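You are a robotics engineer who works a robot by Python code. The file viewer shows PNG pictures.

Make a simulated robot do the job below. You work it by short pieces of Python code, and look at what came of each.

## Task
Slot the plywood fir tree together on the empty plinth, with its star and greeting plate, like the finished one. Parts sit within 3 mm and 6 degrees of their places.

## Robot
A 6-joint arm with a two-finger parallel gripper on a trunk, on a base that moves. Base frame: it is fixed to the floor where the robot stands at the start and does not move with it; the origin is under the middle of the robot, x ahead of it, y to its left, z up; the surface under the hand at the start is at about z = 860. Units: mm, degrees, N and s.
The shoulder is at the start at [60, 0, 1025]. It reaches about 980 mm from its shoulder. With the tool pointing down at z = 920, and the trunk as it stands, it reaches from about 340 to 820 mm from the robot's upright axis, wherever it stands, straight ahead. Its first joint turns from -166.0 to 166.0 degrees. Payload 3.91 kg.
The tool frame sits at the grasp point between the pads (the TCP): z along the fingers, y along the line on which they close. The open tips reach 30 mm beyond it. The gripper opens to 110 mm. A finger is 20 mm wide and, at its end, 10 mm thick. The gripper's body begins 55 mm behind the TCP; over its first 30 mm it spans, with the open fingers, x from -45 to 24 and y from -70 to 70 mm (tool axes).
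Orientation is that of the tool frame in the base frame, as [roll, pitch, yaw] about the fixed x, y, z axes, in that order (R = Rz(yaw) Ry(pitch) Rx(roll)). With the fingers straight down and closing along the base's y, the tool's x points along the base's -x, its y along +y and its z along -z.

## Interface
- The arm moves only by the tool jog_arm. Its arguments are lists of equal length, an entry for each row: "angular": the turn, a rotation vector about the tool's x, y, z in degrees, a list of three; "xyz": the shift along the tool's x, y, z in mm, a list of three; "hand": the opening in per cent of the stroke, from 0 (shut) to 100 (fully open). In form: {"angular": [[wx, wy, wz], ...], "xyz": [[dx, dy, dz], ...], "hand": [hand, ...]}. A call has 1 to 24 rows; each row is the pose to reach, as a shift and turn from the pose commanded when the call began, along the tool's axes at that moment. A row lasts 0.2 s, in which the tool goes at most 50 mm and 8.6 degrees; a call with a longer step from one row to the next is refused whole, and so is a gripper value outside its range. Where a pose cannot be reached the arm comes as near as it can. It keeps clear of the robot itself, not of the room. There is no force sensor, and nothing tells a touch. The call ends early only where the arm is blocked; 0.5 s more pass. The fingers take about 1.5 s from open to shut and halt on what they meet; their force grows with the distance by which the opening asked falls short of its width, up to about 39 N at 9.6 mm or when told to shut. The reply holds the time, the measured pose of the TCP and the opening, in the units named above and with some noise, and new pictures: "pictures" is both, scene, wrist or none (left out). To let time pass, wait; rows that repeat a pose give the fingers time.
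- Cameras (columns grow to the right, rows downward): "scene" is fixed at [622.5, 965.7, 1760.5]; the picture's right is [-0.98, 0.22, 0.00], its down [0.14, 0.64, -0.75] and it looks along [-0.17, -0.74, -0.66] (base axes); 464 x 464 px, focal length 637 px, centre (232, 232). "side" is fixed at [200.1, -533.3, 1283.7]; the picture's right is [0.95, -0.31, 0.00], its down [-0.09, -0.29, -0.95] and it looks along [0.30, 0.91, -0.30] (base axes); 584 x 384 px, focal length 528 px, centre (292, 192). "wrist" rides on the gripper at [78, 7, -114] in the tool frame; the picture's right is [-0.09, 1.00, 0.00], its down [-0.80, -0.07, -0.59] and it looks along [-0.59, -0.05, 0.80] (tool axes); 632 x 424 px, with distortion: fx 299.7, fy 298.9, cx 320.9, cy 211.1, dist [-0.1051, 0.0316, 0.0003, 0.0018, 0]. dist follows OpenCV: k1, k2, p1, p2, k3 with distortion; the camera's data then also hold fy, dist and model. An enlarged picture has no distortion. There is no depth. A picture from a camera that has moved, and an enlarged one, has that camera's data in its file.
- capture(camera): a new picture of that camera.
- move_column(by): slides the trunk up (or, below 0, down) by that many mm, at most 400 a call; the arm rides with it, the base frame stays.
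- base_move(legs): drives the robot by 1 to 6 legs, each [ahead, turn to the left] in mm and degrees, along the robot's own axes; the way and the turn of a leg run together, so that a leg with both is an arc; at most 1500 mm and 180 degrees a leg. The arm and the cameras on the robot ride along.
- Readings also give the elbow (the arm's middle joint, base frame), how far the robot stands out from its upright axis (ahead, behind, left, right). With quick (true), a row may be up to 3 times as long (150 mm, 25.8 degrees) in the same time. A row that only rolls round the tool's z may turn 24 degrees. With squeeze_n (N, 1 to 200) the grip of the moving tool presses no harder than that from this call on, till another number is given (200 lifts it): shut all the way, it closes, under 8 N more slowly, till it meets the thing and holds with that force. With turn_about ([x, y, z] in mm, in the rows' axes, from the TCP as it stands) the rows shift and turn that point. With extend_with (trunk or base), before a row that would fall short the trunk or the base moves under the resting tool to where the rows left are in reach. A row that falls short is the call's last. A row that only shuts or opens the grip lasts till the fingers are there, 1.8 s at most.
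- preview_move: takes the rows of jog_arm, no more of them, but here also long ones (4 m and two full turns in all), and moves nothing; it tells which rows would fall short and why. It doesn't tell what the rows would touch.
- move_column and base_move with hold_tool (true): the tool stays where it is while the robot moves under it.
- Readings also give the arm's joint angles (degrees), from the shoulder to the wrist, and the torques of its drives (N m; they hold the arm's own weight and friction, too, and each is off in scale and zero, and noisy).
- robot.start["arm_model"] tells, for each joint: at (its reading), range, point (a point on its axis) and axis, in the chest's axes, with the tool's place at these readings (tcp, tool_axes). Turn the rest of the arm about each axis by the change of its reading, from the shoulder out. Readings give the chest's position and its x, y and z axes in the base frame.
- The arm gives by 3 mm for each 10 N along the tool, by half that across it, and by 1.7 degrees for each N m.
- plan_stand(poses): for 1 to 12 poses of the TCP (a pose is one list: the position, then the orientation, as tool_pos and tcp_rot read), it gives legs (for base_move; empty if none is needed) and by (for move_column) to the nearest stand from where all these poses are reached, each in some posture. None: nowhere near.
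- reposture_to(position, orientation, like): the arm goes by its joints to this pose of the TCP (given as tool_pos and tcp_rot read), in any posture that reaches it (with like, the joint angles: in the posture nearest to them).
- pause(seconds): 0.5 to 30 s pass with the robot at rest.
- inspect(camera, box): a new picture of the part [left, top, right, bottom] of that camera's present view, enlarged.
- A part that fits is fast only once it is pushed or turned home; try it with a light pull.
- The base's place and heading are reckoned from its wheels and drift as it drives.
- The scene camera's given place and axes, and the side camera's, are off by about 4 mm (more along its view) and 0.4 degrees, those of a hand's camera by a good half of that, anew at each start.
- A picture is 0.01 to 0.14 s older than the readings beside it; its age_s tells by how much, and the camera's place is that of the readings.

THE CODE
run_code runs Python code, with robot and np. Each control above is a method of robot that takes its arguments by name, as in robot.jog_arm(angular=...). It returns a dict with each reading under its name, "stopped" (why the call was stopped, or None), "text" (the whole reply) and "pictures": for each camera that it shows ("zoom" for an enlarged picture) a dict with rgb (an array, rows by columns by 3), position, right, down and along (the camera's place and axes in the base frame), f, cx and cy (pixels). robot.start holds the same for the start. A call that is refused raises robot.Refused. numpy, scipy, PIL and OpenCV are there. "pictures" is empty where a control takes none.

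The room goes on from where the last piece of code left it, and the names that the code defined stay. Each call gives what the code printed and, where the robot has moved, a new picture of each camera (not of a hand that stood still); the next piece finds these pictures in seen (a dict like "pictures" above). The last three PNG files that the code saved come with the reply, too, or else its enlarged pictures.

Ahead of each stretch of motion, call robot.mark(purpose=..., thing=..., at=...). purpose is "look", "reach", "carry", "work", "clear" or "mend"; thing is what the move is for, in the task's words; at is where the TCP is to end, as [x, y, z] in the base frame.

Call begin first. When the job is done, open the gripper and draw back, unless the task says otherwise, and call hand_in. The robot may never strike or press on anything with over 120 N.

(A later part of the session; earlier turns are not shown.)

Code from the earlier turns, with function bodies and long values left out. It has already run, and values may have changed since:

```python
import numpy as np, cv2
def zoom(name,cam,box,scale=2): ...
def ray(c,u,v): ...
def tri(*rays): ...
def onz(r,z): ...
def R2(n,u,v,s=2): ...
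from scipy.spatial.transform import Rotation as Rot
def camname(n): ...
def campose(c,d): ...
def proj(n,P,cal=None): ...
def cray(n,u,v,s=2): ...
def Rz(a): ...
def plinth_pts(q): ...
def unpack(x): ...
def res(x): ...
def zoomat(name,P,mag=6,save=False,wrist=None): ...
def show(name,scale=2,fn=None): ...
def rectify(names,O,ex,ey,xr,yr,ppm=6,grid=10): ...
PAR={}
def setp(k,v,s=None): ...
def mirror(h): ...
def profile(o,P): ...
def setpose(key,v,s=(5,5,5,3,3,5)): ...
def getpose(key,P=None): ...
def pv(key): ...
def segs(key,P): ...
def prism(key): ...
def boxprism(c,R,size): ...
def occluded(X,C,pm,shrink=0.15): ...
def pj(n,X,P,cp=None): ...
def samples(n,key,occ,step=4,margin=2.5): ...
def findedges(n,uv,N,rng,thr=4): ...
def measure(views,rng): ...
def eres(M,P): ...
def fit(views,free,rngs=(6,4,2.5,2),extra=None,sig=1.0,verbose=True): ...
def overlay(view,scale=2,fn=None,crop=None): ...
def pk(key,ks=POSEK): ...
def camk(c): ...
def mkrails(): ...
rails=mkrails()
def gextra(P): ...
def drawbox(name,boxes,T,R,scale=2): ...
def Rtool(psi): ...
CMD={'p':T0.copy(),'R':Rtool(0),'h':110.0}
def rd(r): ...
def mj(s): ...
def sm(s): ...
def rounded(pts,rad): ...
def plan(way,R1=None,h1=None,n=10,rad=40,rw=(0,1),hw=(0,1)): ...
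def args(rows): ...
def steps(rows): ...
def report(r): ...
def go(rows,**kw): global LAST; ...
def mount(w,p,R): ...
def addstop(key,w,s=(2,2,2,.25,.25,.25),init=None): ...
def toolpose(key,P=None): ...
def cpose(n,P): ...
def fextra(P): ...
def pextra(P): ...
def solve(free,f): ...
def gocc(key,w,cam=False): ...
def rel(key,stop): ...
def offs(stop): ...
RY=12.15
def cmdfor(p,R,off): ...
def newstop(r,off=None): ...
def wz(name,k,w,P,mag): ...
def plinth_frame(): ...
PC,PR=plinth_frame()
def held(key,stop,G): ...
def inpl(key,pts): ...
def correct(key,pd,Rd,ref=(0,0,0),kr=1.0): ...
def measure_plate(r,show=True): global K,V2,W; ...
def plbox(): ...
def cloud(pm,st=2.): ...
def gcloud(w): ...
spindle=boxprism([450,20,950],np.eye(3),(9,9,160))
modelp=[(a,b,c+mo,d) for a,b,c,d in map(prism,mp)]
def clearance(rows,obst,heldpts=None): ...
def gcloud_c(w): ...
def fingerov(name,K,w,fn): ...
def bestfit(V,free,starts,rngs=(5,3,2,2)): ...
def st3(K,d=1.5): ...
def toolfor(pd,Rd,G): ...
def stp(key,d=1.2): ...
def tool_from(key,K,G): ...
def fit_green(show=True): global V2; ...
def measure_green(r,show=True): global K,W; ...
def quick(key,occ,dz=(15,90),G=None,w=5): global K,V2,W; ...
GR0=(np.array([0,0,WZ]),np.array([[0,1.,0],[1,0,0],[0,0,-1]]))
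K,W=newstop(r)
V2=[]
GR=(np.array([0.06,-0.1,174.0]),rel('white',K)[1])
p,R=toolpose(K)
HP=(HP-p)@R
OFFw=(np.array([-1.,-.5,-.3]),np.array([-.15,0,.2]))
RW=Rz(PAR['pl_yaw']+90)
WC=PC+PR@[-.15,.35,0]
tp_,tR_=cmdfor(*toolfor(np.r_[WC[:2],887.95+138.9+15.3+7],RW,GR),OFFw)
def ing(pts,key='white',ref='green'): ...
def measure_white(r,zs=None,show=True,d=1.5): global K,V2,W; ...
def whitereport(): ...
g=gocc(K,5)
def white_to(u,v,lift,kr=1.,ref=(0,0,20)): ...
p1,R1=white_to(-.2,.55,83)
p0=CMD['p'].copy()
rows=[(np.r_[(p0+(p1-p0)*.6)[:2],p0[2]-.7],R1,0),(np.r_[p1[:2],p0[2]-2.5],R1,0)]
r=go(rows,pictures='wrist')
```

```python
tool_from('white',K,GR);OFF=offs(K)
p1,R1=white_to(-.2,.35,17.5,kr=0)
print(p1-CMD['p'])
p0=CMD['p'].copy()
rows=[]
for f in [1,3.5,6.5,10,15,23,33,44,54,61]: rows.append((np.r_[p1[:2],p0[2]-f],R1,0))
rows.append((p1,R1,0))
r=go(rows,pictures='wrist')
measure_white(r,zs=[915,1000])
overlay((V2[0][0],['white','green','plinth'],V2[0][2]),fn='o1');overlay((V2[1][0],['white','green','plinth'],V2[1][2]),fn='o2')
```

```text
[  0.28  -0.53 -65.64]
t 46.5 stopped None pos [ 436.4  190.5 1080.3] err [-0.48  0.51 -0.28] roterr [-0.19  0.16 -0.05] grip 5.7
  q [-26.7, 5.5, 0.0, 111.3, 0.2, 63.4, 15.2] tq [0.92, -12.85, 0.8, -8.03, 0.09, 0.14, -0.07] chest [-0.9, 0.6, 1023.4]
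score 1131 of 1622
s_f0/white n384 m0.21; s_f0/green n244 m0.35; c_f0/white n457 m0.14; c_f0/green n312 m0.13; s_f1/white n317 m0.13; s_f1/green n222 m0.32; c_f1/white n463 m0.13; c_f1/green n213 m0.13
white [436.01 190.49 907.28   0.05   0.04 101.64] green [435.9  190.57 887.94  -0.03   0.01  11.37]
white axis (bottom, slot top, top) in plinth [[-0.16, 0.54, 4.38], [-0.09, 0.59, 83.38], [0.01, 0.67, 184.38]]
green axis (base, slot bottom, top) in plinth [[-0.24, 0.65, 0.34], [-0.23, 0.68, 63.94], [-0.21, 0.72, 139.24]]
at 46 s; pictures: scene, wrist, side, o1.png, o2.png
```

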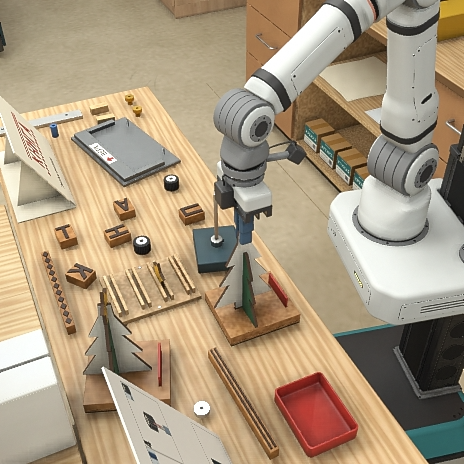

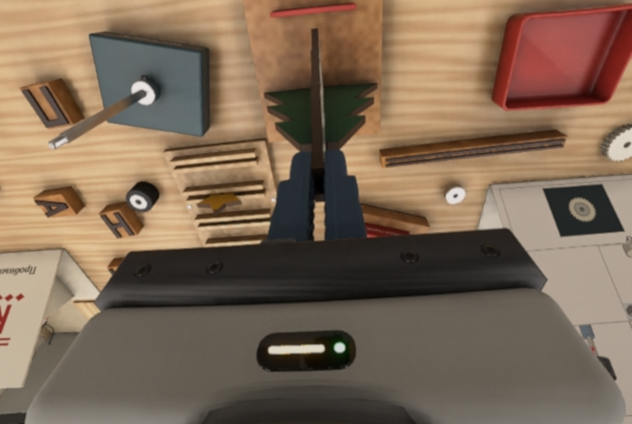

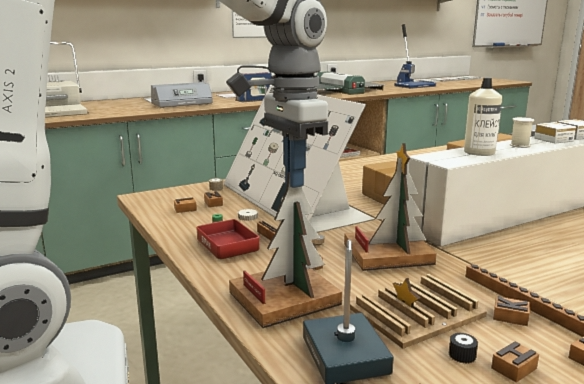

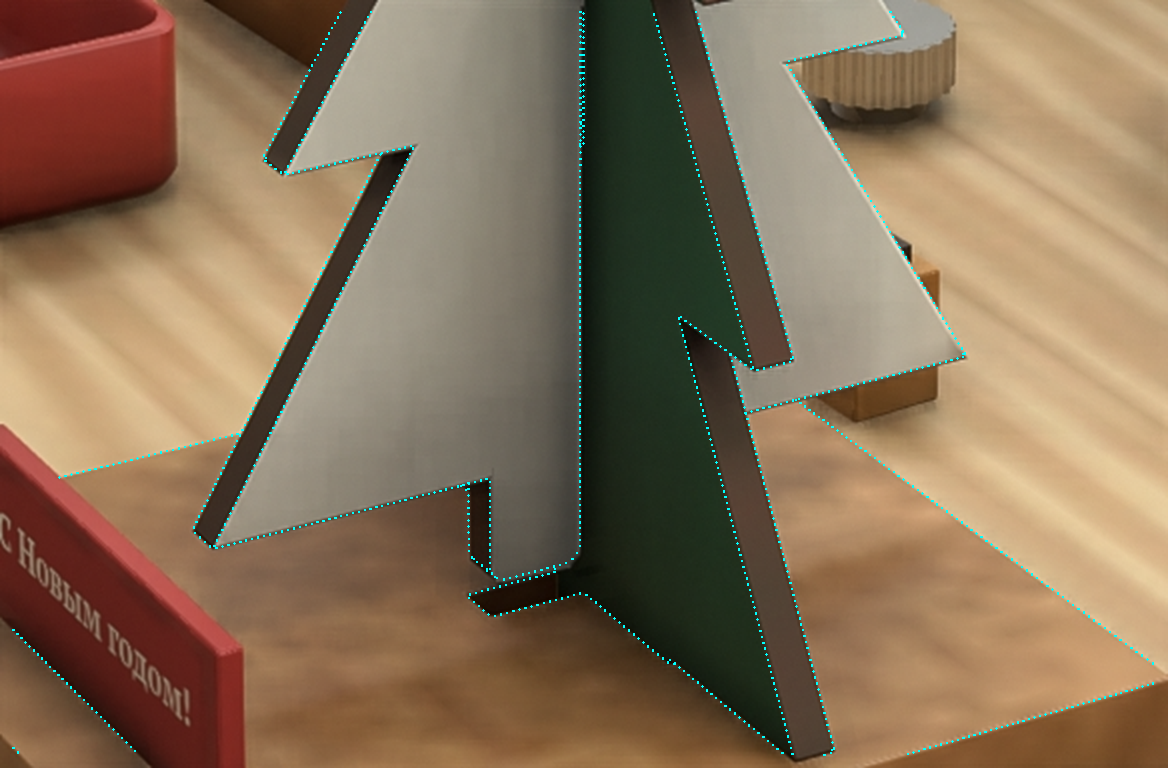

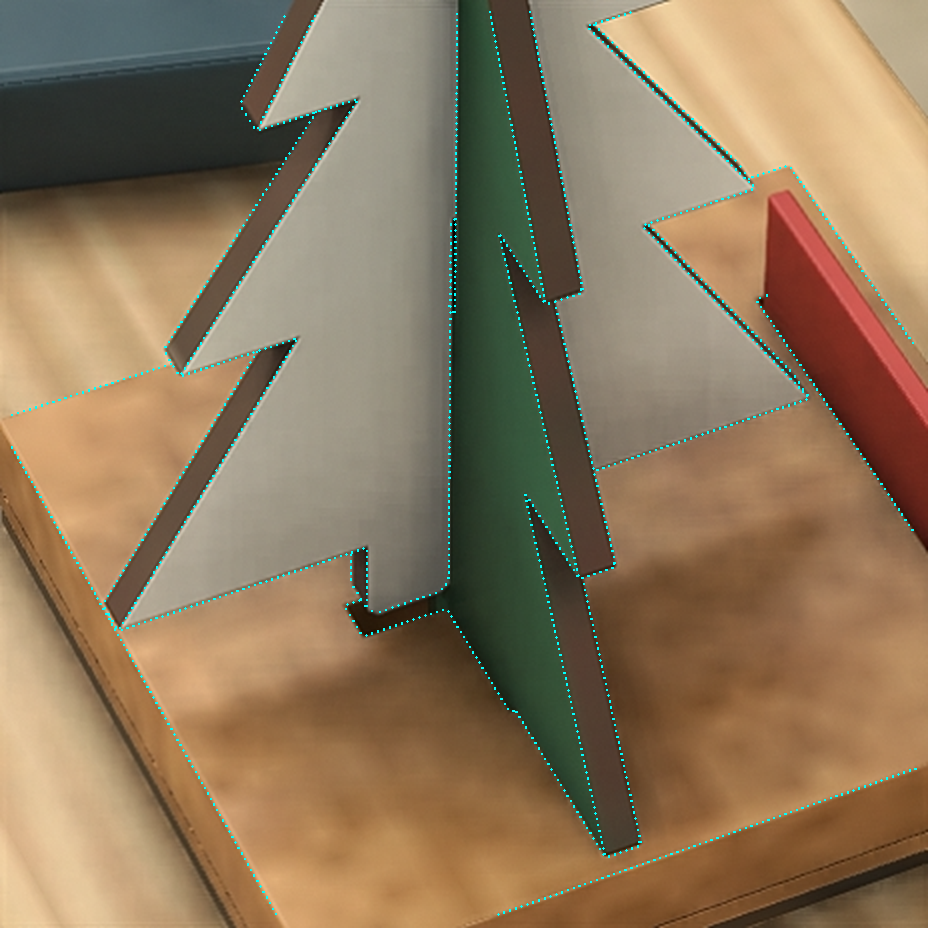

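```python
tool_from('white',K,GR);OFF=offs(K)
p1,R1=white_to(-.1,.05,12.2,kr=0.7,ref=(0,0,-15))
print(p1-CMD['p'])
p0=CMD['p'].copy()
rows=[(np.r_[p1[:2],p0[2]-f],R1,0) for f in [1,3,5]]+[(p1,R1,0)]
r=go(rows,pictures='wrist')
measure_white(r,zs=[915,1000])
overlay((V2[0][0],['white','green','plinth'],V2[0][2]),fn='o1')
```

```text
[ 0.15 -0.47 -7.13]
t 47.5 stopped None pos [ 437.8  189.2 1073.7] err [ 0.77 -0.32  0.26] roterr [-0.17  0.06  0.13] grip 5.7
  q [-26.6, 5.9, 0.0, 112.1, 0.2, 62.2, 15.1] tq [0.89, -12.08, 0.91, -7.51, 0.06, 0.02, -0.05] chest [-1.1, 0.6, 1023.4]
score 1146 of 1610
s_f0/white n388 m0.23; s_f0/green n244 m0.32; c_f0/white n463 m0.13; c_f0/green n308 m0.12; s_f1/white n310 m0.13; s_f1/green n225 m0.22; c_f1/white n448 m0.14; c_f1/green n216 m0.11
white [436.22 190.1  900.19   0.    -0.01 101.57] green [436.21 190.29 887.92   0.    -0.06  11.16]
white axis (bottom, slot top, top) in plinth [[-0.02, 0.13, -2.71], [-0.02, 0.11, 76.29], [-0.02, 0.08, 177.29]]
green axis (base, slot bottom, top) in plinth [[0.01, 0.32, 0.32], [-0.06, 0.32, 63.92], [-0.13, 0.31, 139.22]]
at 48 s; pictures: scene, wrist, side, o1.png
```

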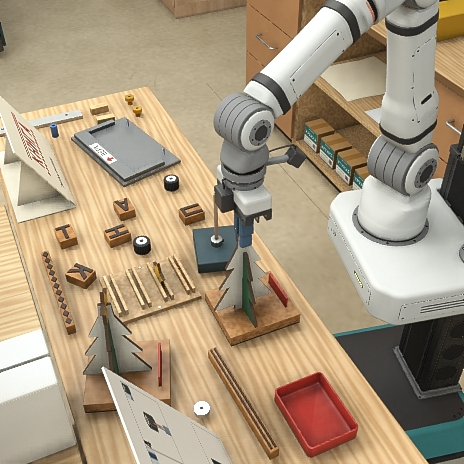

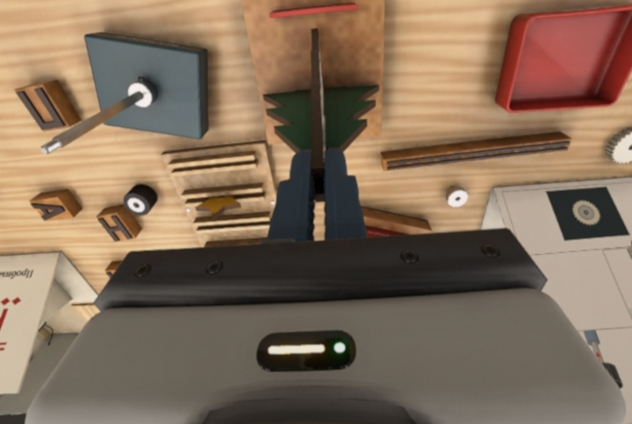

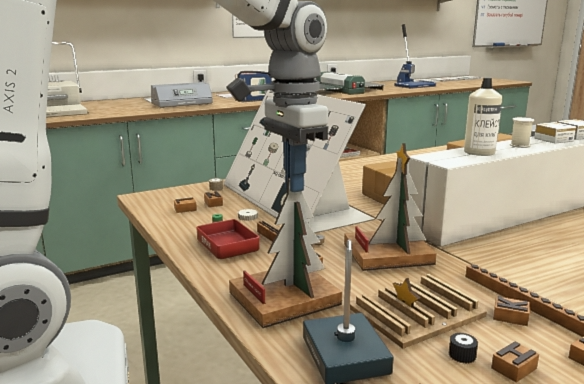

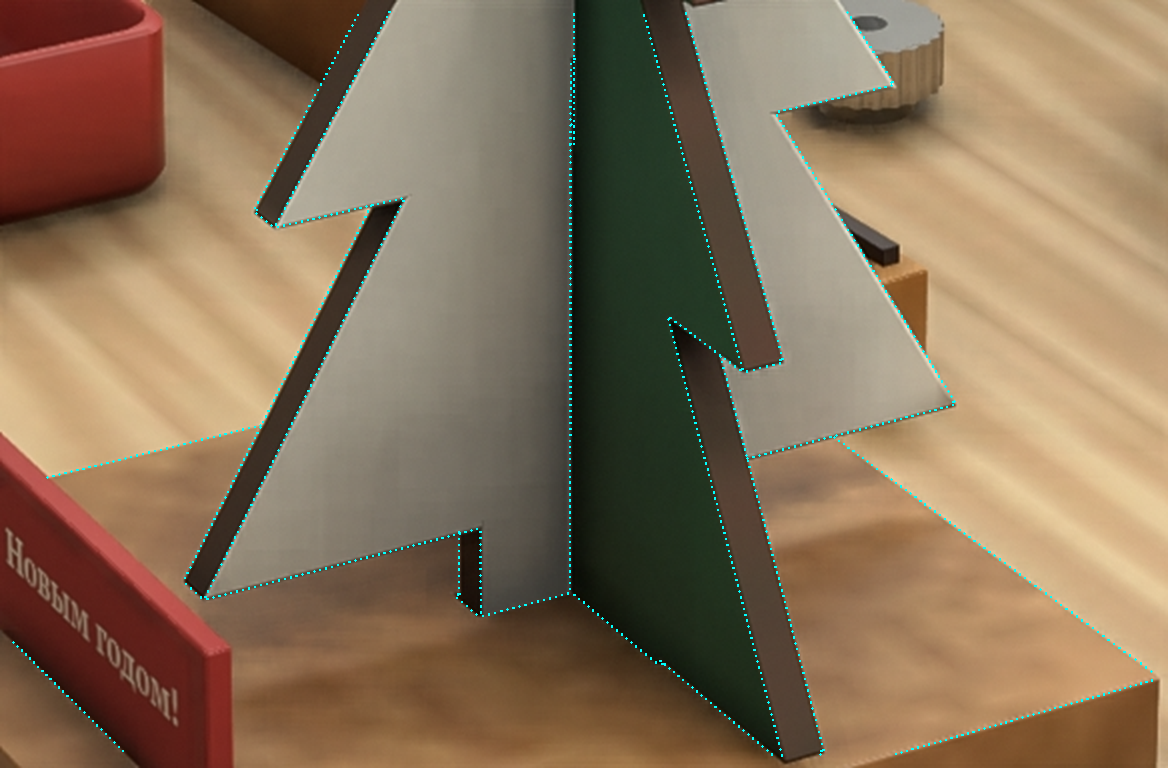

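```python
tool_from('white',K,GR);OFF=offs(K)
robot.mark(purpose='work',thing='white tree panel',at=(CMD['p']+[0,0,-13.3]).tolist())
r=go(plan([CMD['p']+[0,0,-13.3]],None,0,n=5),pictures='wrist')
measure_white(r,zs=[915,1010])
overlay((V2[0][0],['white','green','plinth'],V2[0][2]),fn='o1');overlay(V2[2],fn='o2')
```

```text
t 48.9 stopped None pos [ 437.3  189.2 1060.4] err [ 0.27 -0.32  0.26] roterr [-0.17  0.06  0.03] grip 5.7
  q [-26.6, 6.6, 0.0, 113.3, 0.2, 60.3, 15.0] tq [1.65, -10.22, 0.92, -5.08, 0.15, -0.07, -0.13] chest [-1.3, 0.5, 1023.6]
score 1009 of 1444
s_f0/white n378 m0.16; s_f0/green n244 m0.32; c_f0/white n476 m0.13; c_f0/green n308 m0.12; s_f1/white n224 m0.17; s_f1/green n194 m0.29; c_f1/white n367 m0.15; c_f1/green n185 m0.10
white [436.3  189.71 887.97   0.01   0.   101.47] green [436.2  190.2  887.97   0.15  -0.06  11.21]
white axis (bottom, slot top, top) in plinth [[-0.02, -0.27, -14.93], [-0.0, -0.26, 64.07], [0.02, -0.25, 165.07]]
green axis (base, slot bottom, top) in plinth [[-0.02, 0.24, 0.37], [-0.08, 0.07, 63.97], [-0.15, -0.13, 139.27]]
at 49 s; pictures: scene, wrist, side, o1.png, o2.png
```

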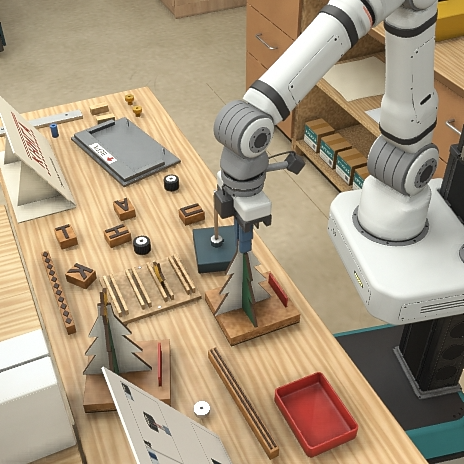

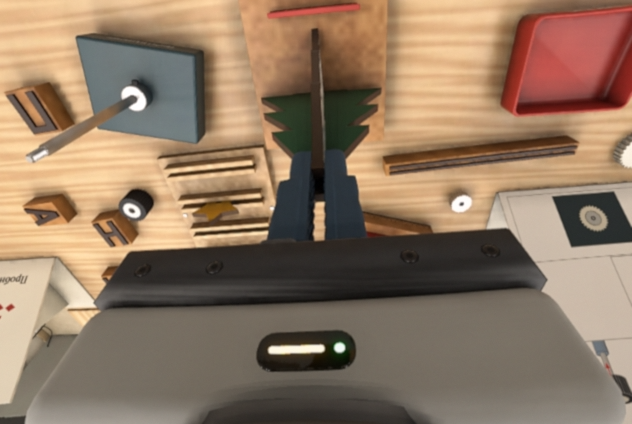

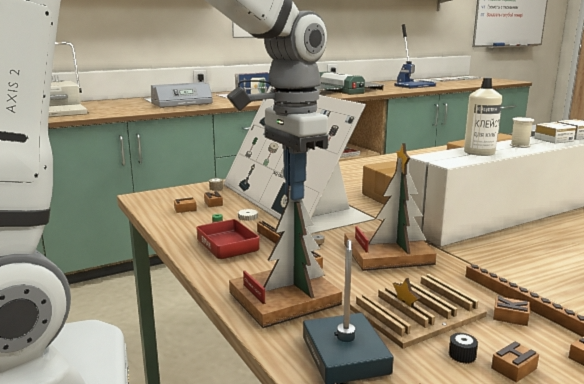

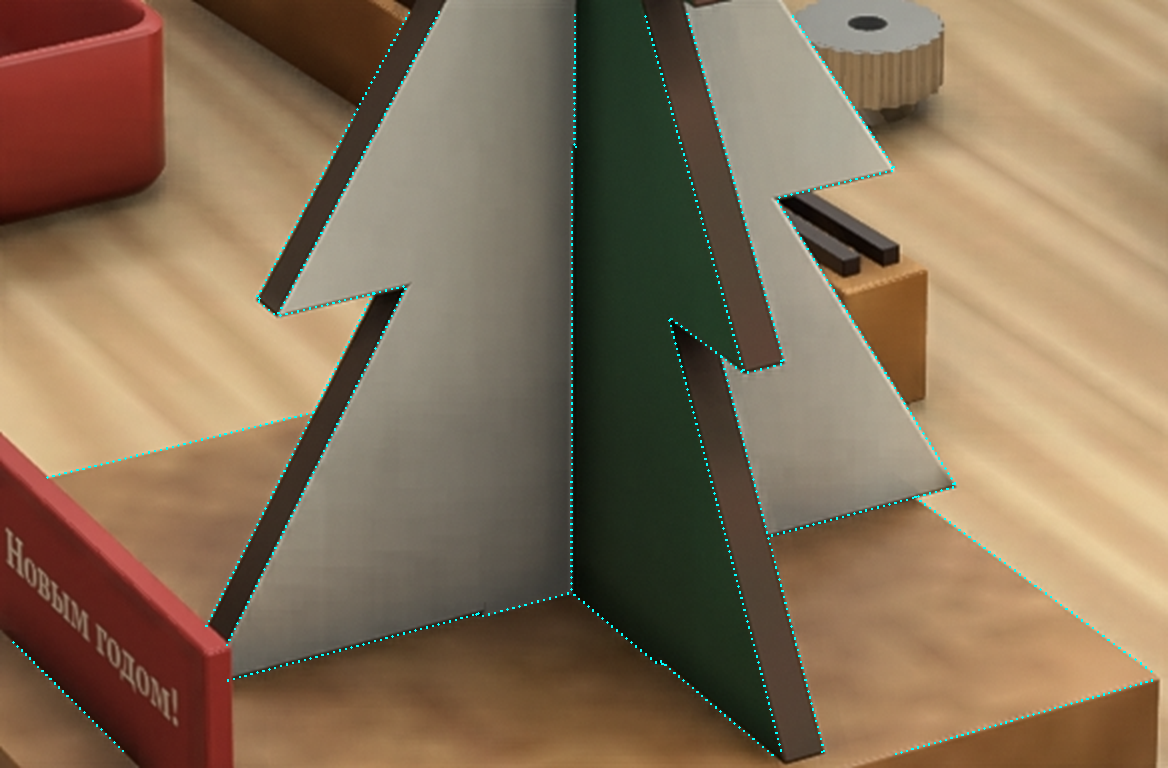

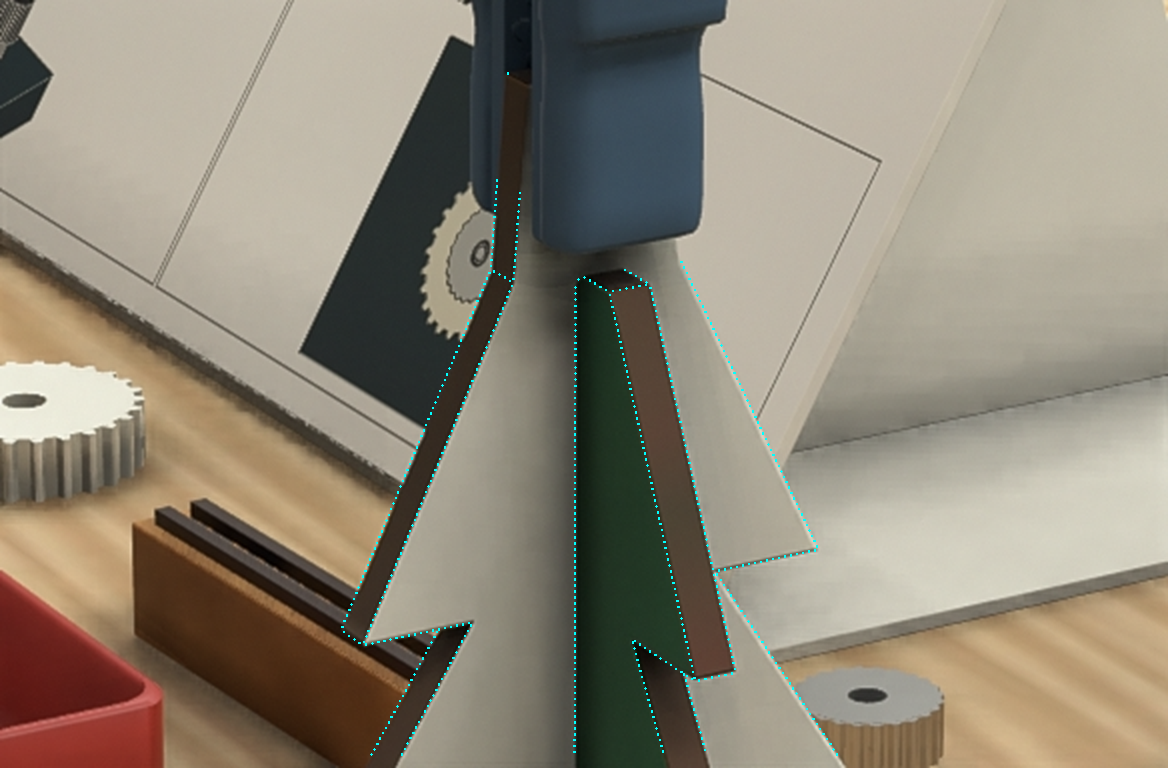

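```python
OFF=(np.array([-1.2,0.3,0.7]),np.array([-.1,.05,.25]))
ps=pv('star')[:3];SZ=43.6
tp_,tR_=cmdfor(ps+[0,0,SZ+33],Rtool(RY-90),OFF)
p0=CMD['p'].copy()
rows=plan([np.r_[p0[:2],1125],np.r_[tp_[:2],1090],tp_],tR_,22,n=21,rad=[35,70],rw=(.2,1.0))
rows=[(a,b,24) for a,b,c in rows]
print(steps(rows));clearance(rows,{'white':[prism('white')],'green':[prism('green')],'star':[prism('star')],'spindle':[spindle],'model':modelp})
print(robot.preview_move(**args(rows))['text'])
assert steps(rows)[1]<8.5
robot.mark(purpose='clear',thing='white tree panel',at=p0.tolist())
r=go([(CMD['p'],CMD['R'],24)])
assert r['grip_width']>15
robot.mark(purpose='reach',thing='star',at=(tp_-[0,0,33]).tolist())
r=go(rows,pictures='wrist')
K,W=newstop(r);g=gocc(K,24)
V2=[]
oc=['white','green','plate',plbox()]
for i,z in enumerate((915,1010)):
    for c in 'sc': zoomat(f'{c}_f{i}',[PC[0],PC[1],z]);V2.append((f'{c}_f{i}',['white','green'],oc))
fit(V2,pk('white')+pk('green'),rngs=(5,3,2));whitereport()
V=[(wz('w_d1',K,W,ps+[0,0,20],4),['star'],['star']+rails+g),(wz('w_d3',K,W,PC+[30,-30,20],2.5),['green','white','plinth'],oc+g)]
bestfit(V,camk(K),st3(K),rngs=(8,4,2,2))
print('star in tool',rel('star',K)[0]);print('true - cmd',offs(K))
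overlay(V[0],fn='o1')
zoomat('s_d1',ps+[0,0,30]);zoomat('c_d1',ps+[0,0,30]);fingerov('s_d1',K,24,'o2');fingerov('c_d1',K,24,'o3')
```

```text
(np.float64(23.708051624807485), np.float64(7.98712461973283))
white [ 9  9  9  9 19 31 36 38 51 70 93 99 99 99 99 92 88 90 93 96 97]
green [ 5  9 17 29 43 57 62 64 70 84 99 99 99 99 99 99 99 99 99 99 99]
star [99 99 99 99 99 99 99 99 99 99 99 99 99 96 76 58 42 30 20 15 13]
spindle [99 99 99 99 99 99 99 99 99 99 99 99 99 99 92 84 79 75 73 72 72]
model [99 99 99 99 99 99 99 99 99 99 99 99 99 99 99 99 99 99 99 99 99]
every row is in reach
t 49.7 stopped None pos [ 436.3  189.2 1059.3] err [-0.73 -0.32 -0.84] roterr [-0.17  0.06  0.03] grip 24.7
  q [-26.6, 6.7, 0.0, 113.6, 0.2, 59.9, 15.0] tq [0.95, -12.82, 0.8, -7.36, 0.12, 0.03, -0.07] chest [-1.0, 0.6, 1023.4]
t 54.3 stopped None pos [578.9  82.4 965. ] err [ 1.06 -0.86 -0.14] roterr [ 0.1   0.09 -0.1 ] grip 24.7
  q [-9.0, 26.1, 0.0, 101.8, 0.2, 52.1, 87.0] tq [0.55, -18.5, 0.89, -7.33, 0.19, -0.02, -0.05] chest [-1.0, 0.5, 1023.4]
s_f0/white n377 m0.24; s_f0/green n245 m0.21; c_f0/white n475 m0.14; c_f0/green n312 m0.13; s_f1/white n317 m0.27; s_f1/green n196 m0.18; c_f1/white n461 m0.15; c_f1/green n196 m0.10
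white [436.28 189.72 887.95  -0.03   0.16 101.46] green [436.15 190.05 887.89  -0.1    0.01  11.19]
white axis (bottom, slot top, top) in plinth [[-0.02, -0.29, -14.95], [-0.07, -0.08, 64.05], [-0.13, 0.2, 165.05]]
green axis (base, slot bottom, top) in plinth [[-0.09, 0.1, 0.29], [-0.08, 0.2, 63.89], [-0.07, 0.33, 139.19]]
score 387 of 532
star in tool [ 0.5   0.42 77.3 ]
true - cmd (array([-1.37, -0.39,  1.4 ]), array([-0.02,  0.15,  0.3 ]))
at 54 s; pictures: scene, wrist, side, o1.png, o2.png, o3.png
```

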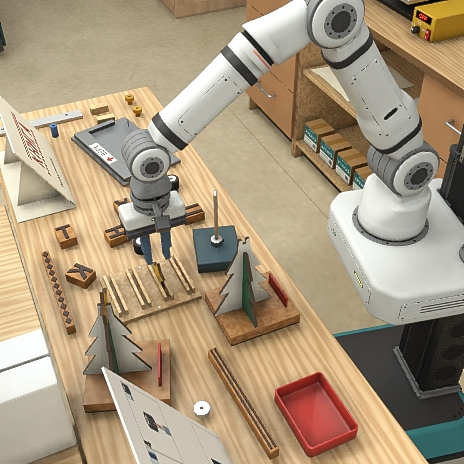

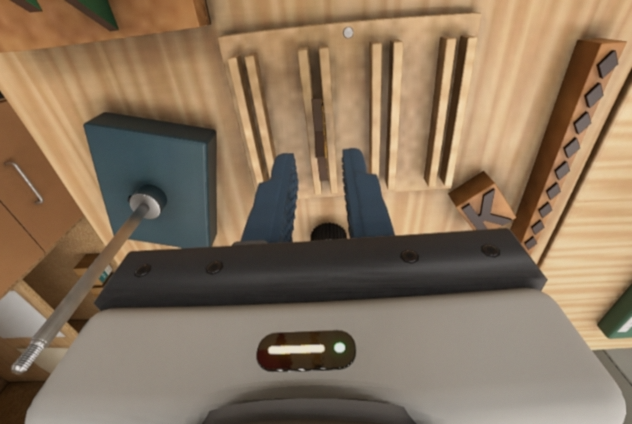

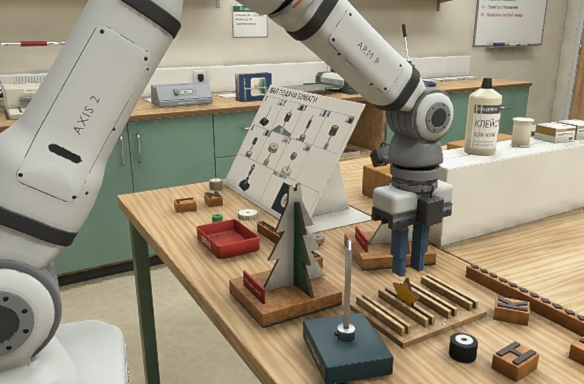

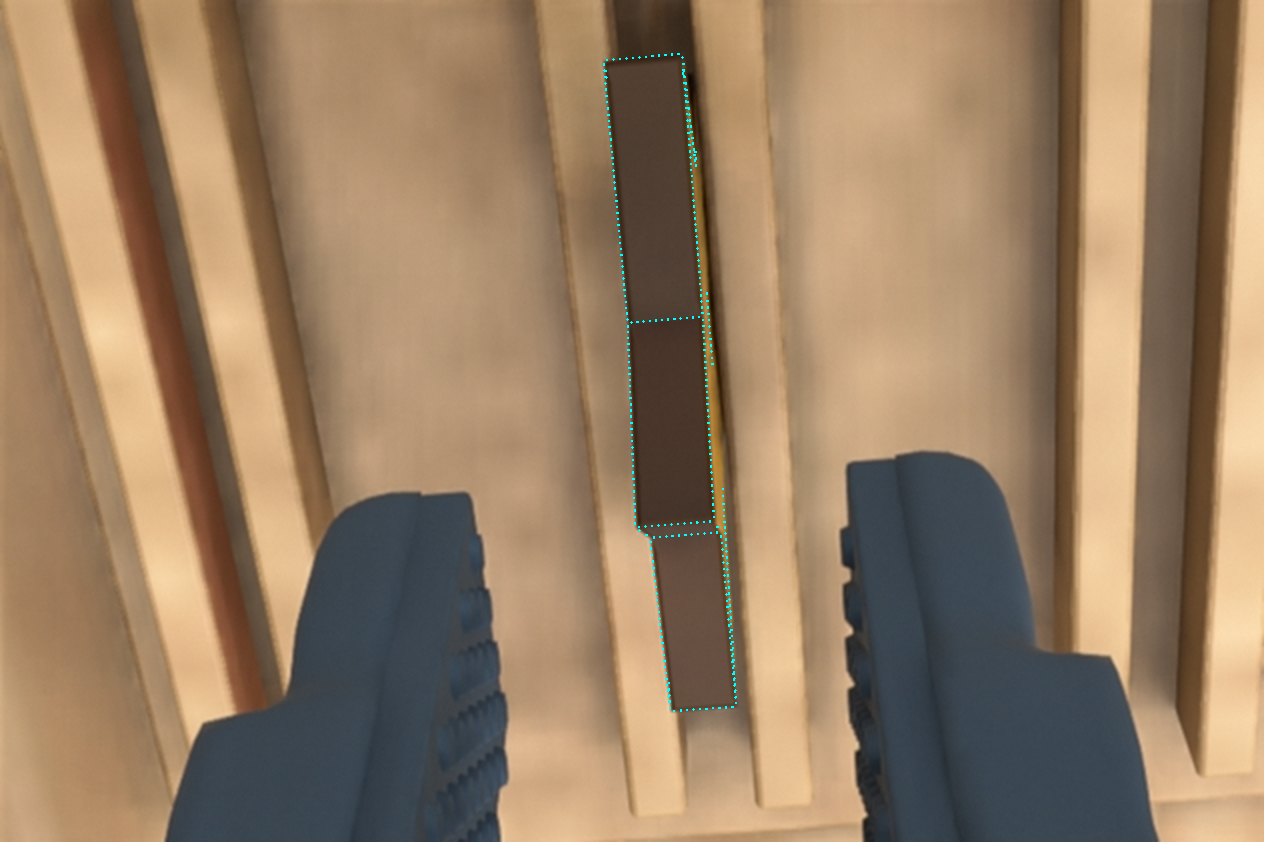

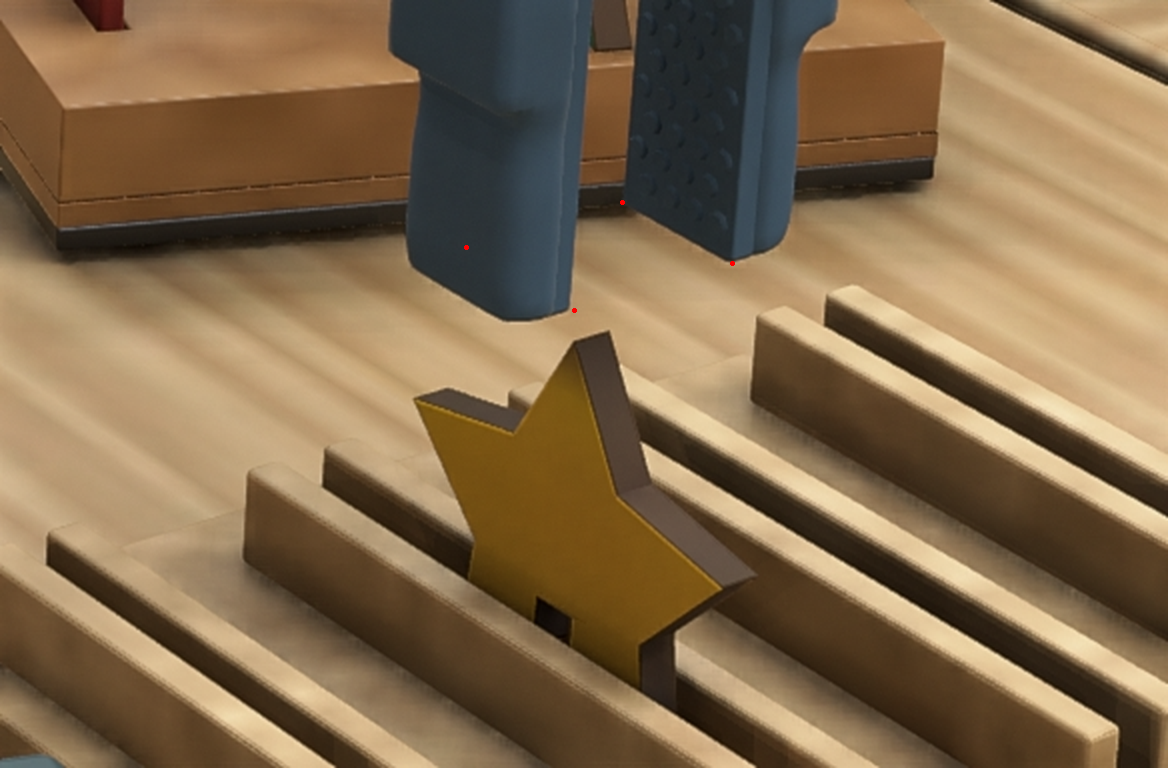

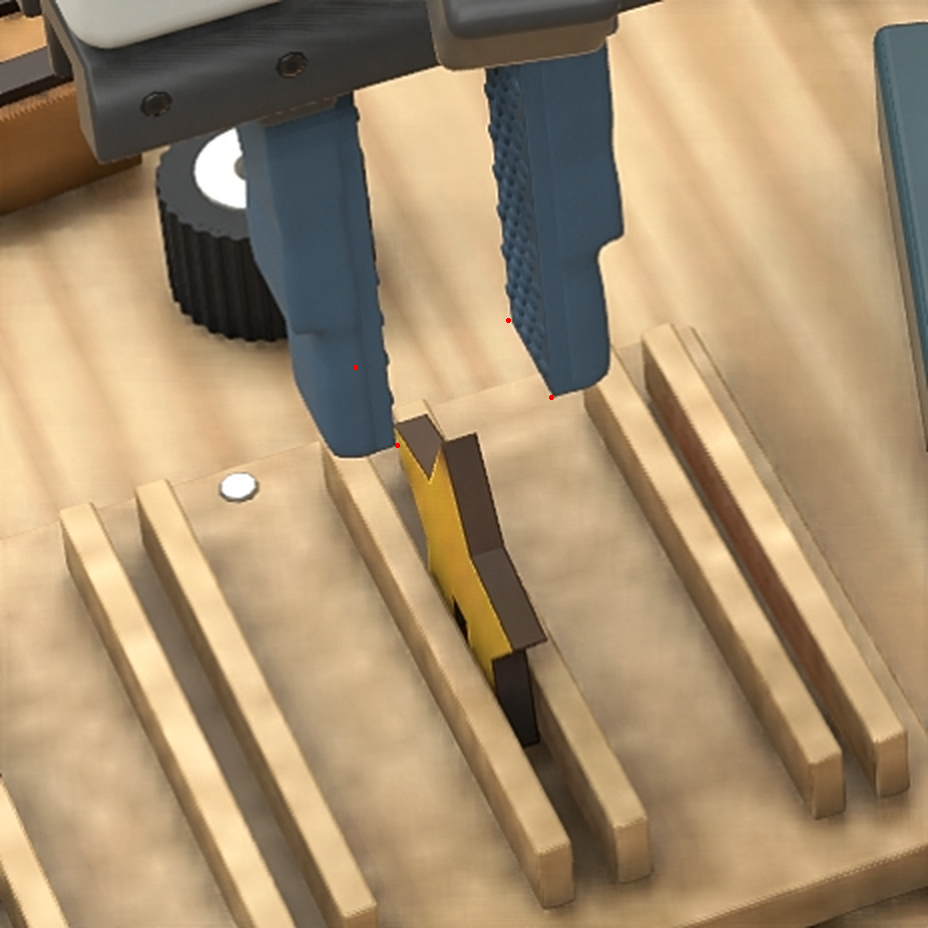

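```python
OFF=(np.array([-1.15,-0.2,1.2]),np.array([-.03,.15,.3]))
tp_,tR_=cmdfor(ps+[0,0,SZ],Rtool(RY-90),OFF)
rows=plan([np.r_[tp_[:2],CMD['p'][2]-10],tp_],tR_,18,n=5,rad=6)
rows+=[(tp_,tR_,8),(tp_,tR_,0),(tp_,tR_,0)]
r=go(rows,pictures='wrist')
K,W=newstop(r);gc=gocc(K,5,True);g=gocc(K,5)
V2=[]
for c in 'sc': zoomat(f'{c}_e0',ps+[0,0,15]);V2.append((f'{c}_e0',['star'],['star']+rails+gc))
setpose('star',pv('star'));bestfit(V2,pk('star'),stp('star',.8));print(pv('star'))
V=[(wz('w_d1',K,W,ps+[0,10,20],4),['star'],['star']+rails+g),(wz('w_d3',K,W,PC+[30,-30,20],2.5),['green','white','plinth'],oc+g)]
bestfit(V,camk(K),st3(K,1),rngs=(6,3,2))
G=rel('star',K);print('star in tool',G[0],np.degrees(Rot.from_matrix(G[1]@GR0[1]).as_rotvec()),'true - cmd',offs(K))
overlay(V[0],fn='o1');overlay(V2[0],fn='o2')
```

```text
t 56.7 stopped None pos [579.1  83.4 931.4] err [ 1.31 -0.36 -0.24] roterr [-0.13  0.13  0.05] grip 5.1
  q [-9.2, 28.7, 0.0, 103.5, 0.0, 47.6, 87.3] tq [1.15, -19.22, 0.82, -6.67, 0.14, 0.03, -0.08] chest [-0.9, 0.5, 1023.4]
score 97 of 126
[576.65  83.59 889.56   0.11  -0.37  12.14]
score 334 of 436
star in tool [-0.67 -0.01 44.  ] [-0.17  0.2  -0.06] true - cmd (array([-1.43,  0.52,  1.92]), array([-0.08, -0.06,  0.23]))
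at 57 s; pictures: scene, wrist, side, o1.png, o2.png
```

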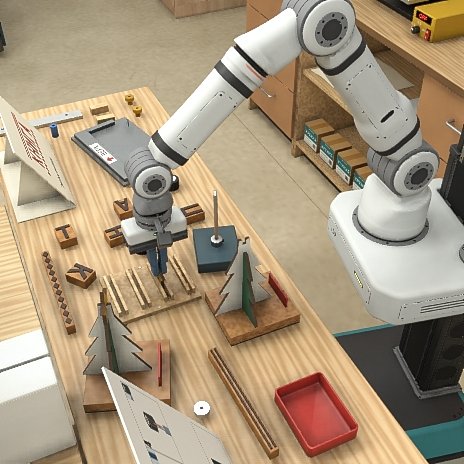

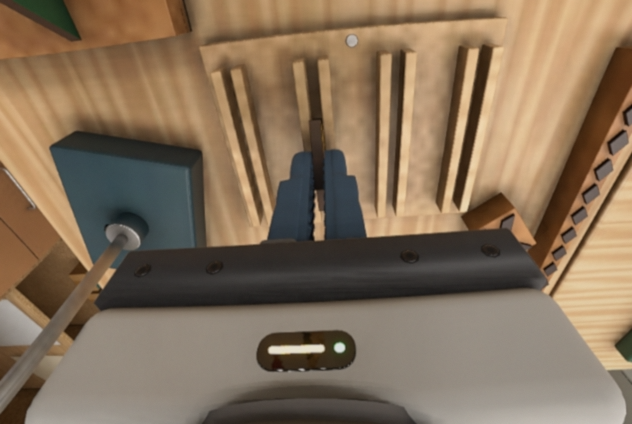

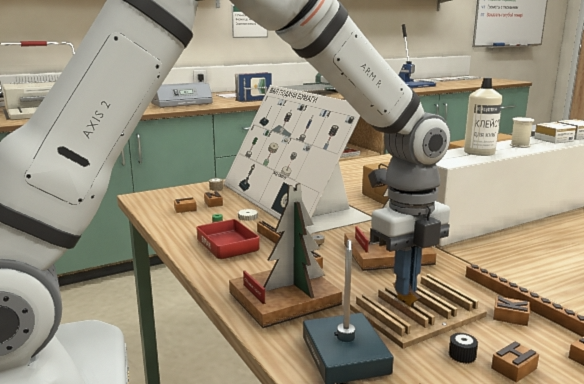

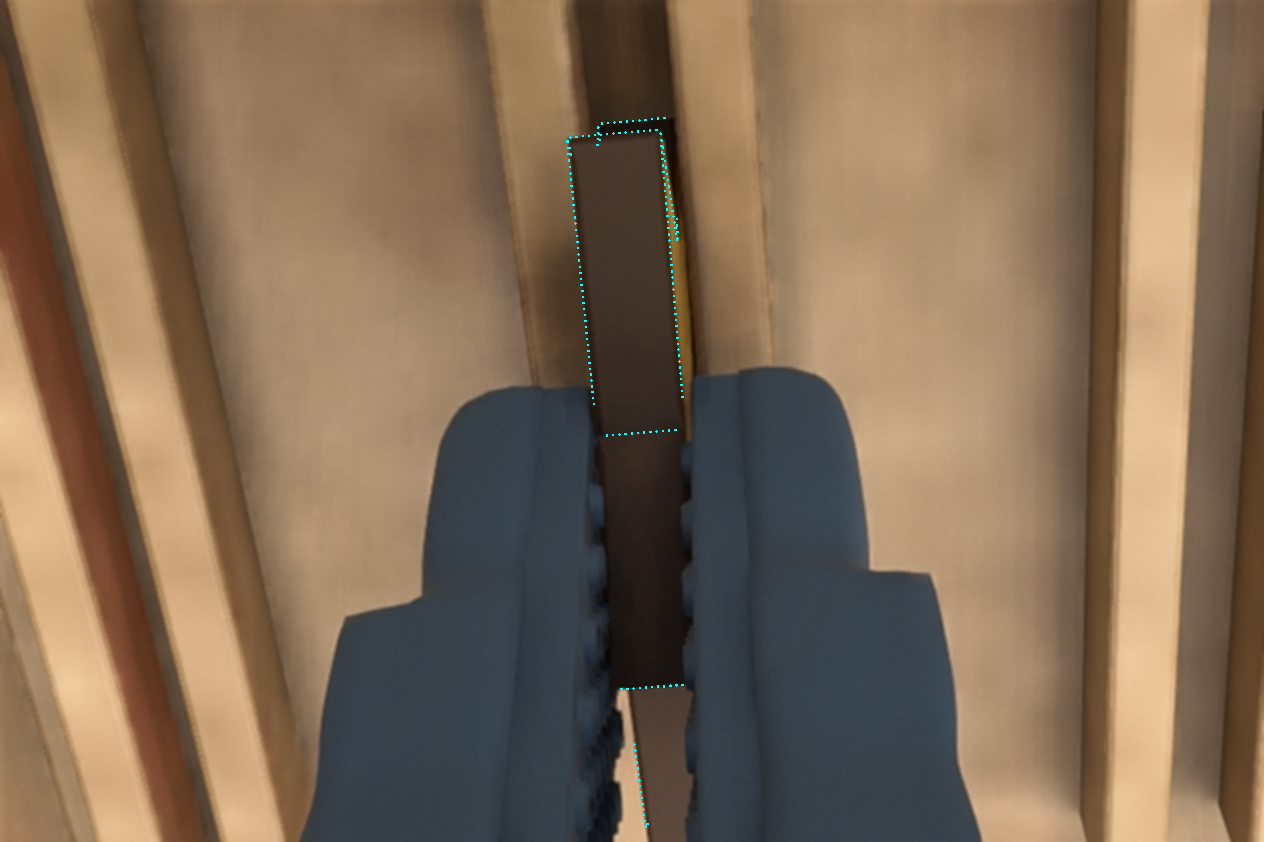

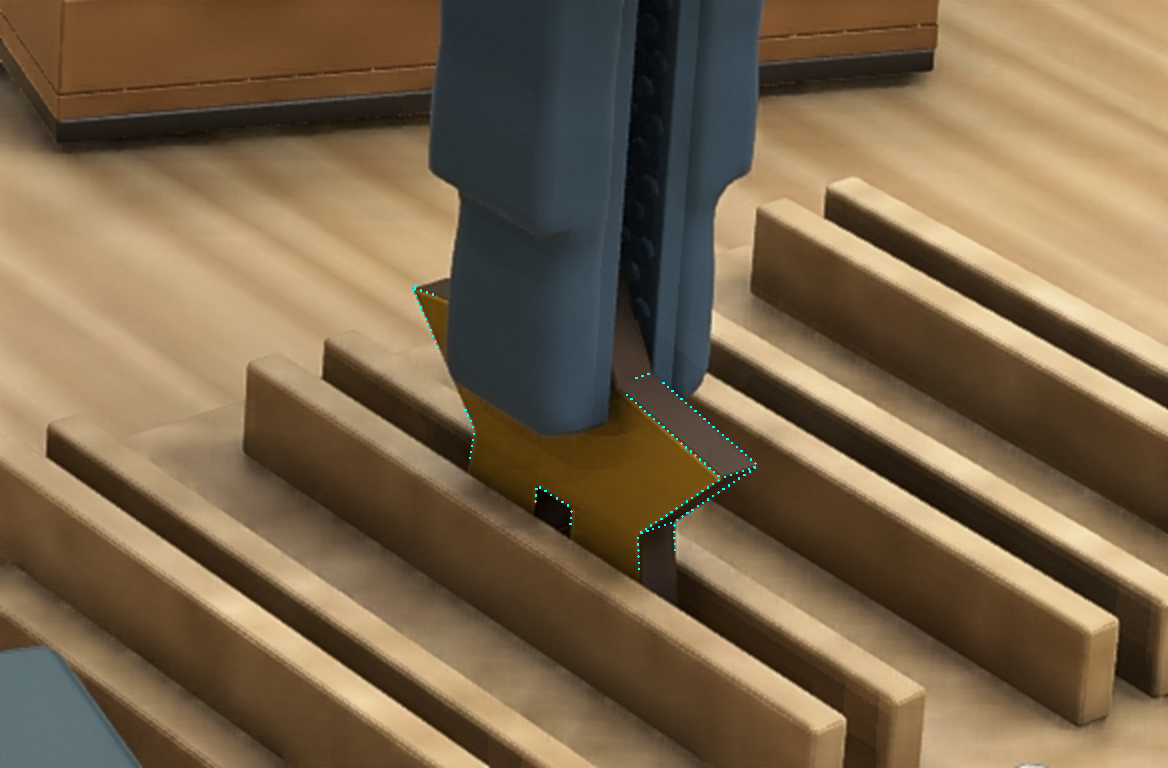

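```python
GR=G;HP=cloud(prism('star'));p,R=toolpose(K);HP=(HP-p)@R
OFFs=(np.array([-.6,-.4,-.1]),np.array([-.13,0,.13]))
wp_,wR=getpose('white');NOTCH=wp_+wR@[0,0,PAR['T_nz']];RS=Rz(pv('white')[5]-90)
tp_,tR_=cmdfor(*toolfor(NOTCH+[0,0,9.9+16.5+2],RS,GR),OFFs)
p0=CMD['p'].copy()
rows=plan([np.r_[p0[:2],p0[2]+110],np.r_[p0[:2]+(tp_-p0)[:2]*.5,tp_[2]+30],np.r_[tp_[:2],tp_[2]+30],tp_],tR_,0,n=18,rad=[65,45,26],rw=(.3,.8))
print(steps(rows),tp_)
clearance(rows,{'white':[prism('white')],'green':[prism('green')],'spindle':[spindle],'model':modelp},HP)
robot.mark(purpose='carry',thing='star',at=(tp_-[0,0,28.4]).tolist())
r=go(rows,pictures='wrist');OFF=OFFs
K,W=newstop(r);held('star',K,GR)
for c in 'sc': zoomat(f'{c}_h0',NOTCH+[0,0,15],save=True)
wz('w_h0',K,W,NOTCH+[0,0,20],4);show('w_h0')
```

```text
(np.float64(28.596635654554532), np.float64(0.10781545817882156)) [ 436.68  191.35 1115.26]
white [89 92 96 98 99 99 99 99 99 90 72 54 39 33 27 15  7  4]
green [92 93 95 99 99 99 99 99 99 94 83 72 64 60 53 41 32 29]
spindle [72 72 72 72 73 78 90 99 99 99 99 99 99 99 99 99 99 99]
model [99 99 99 99 99 99 99 99 99 99 99 99 99 99 99 99 99 99]
t 60.7 stopped None pos [ 436.   191.5 1115. ] err [-0.68  0.15 -0.26] roterr [ 0.18 -0.01  0.13] grip 5.1
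  q [-26.9, 3.9, 0.0, 107.8, 0.2, 68.3, 105.4] tq [1.6, -11.42, 0.83, -7.65, 0.06, -0.04, -0.13] chest [-1.0, 0.6, 1023.4]
at 61 s; pictures: scene, wrist, side, s_h0.png, c_h0.png, w_h0.png
```

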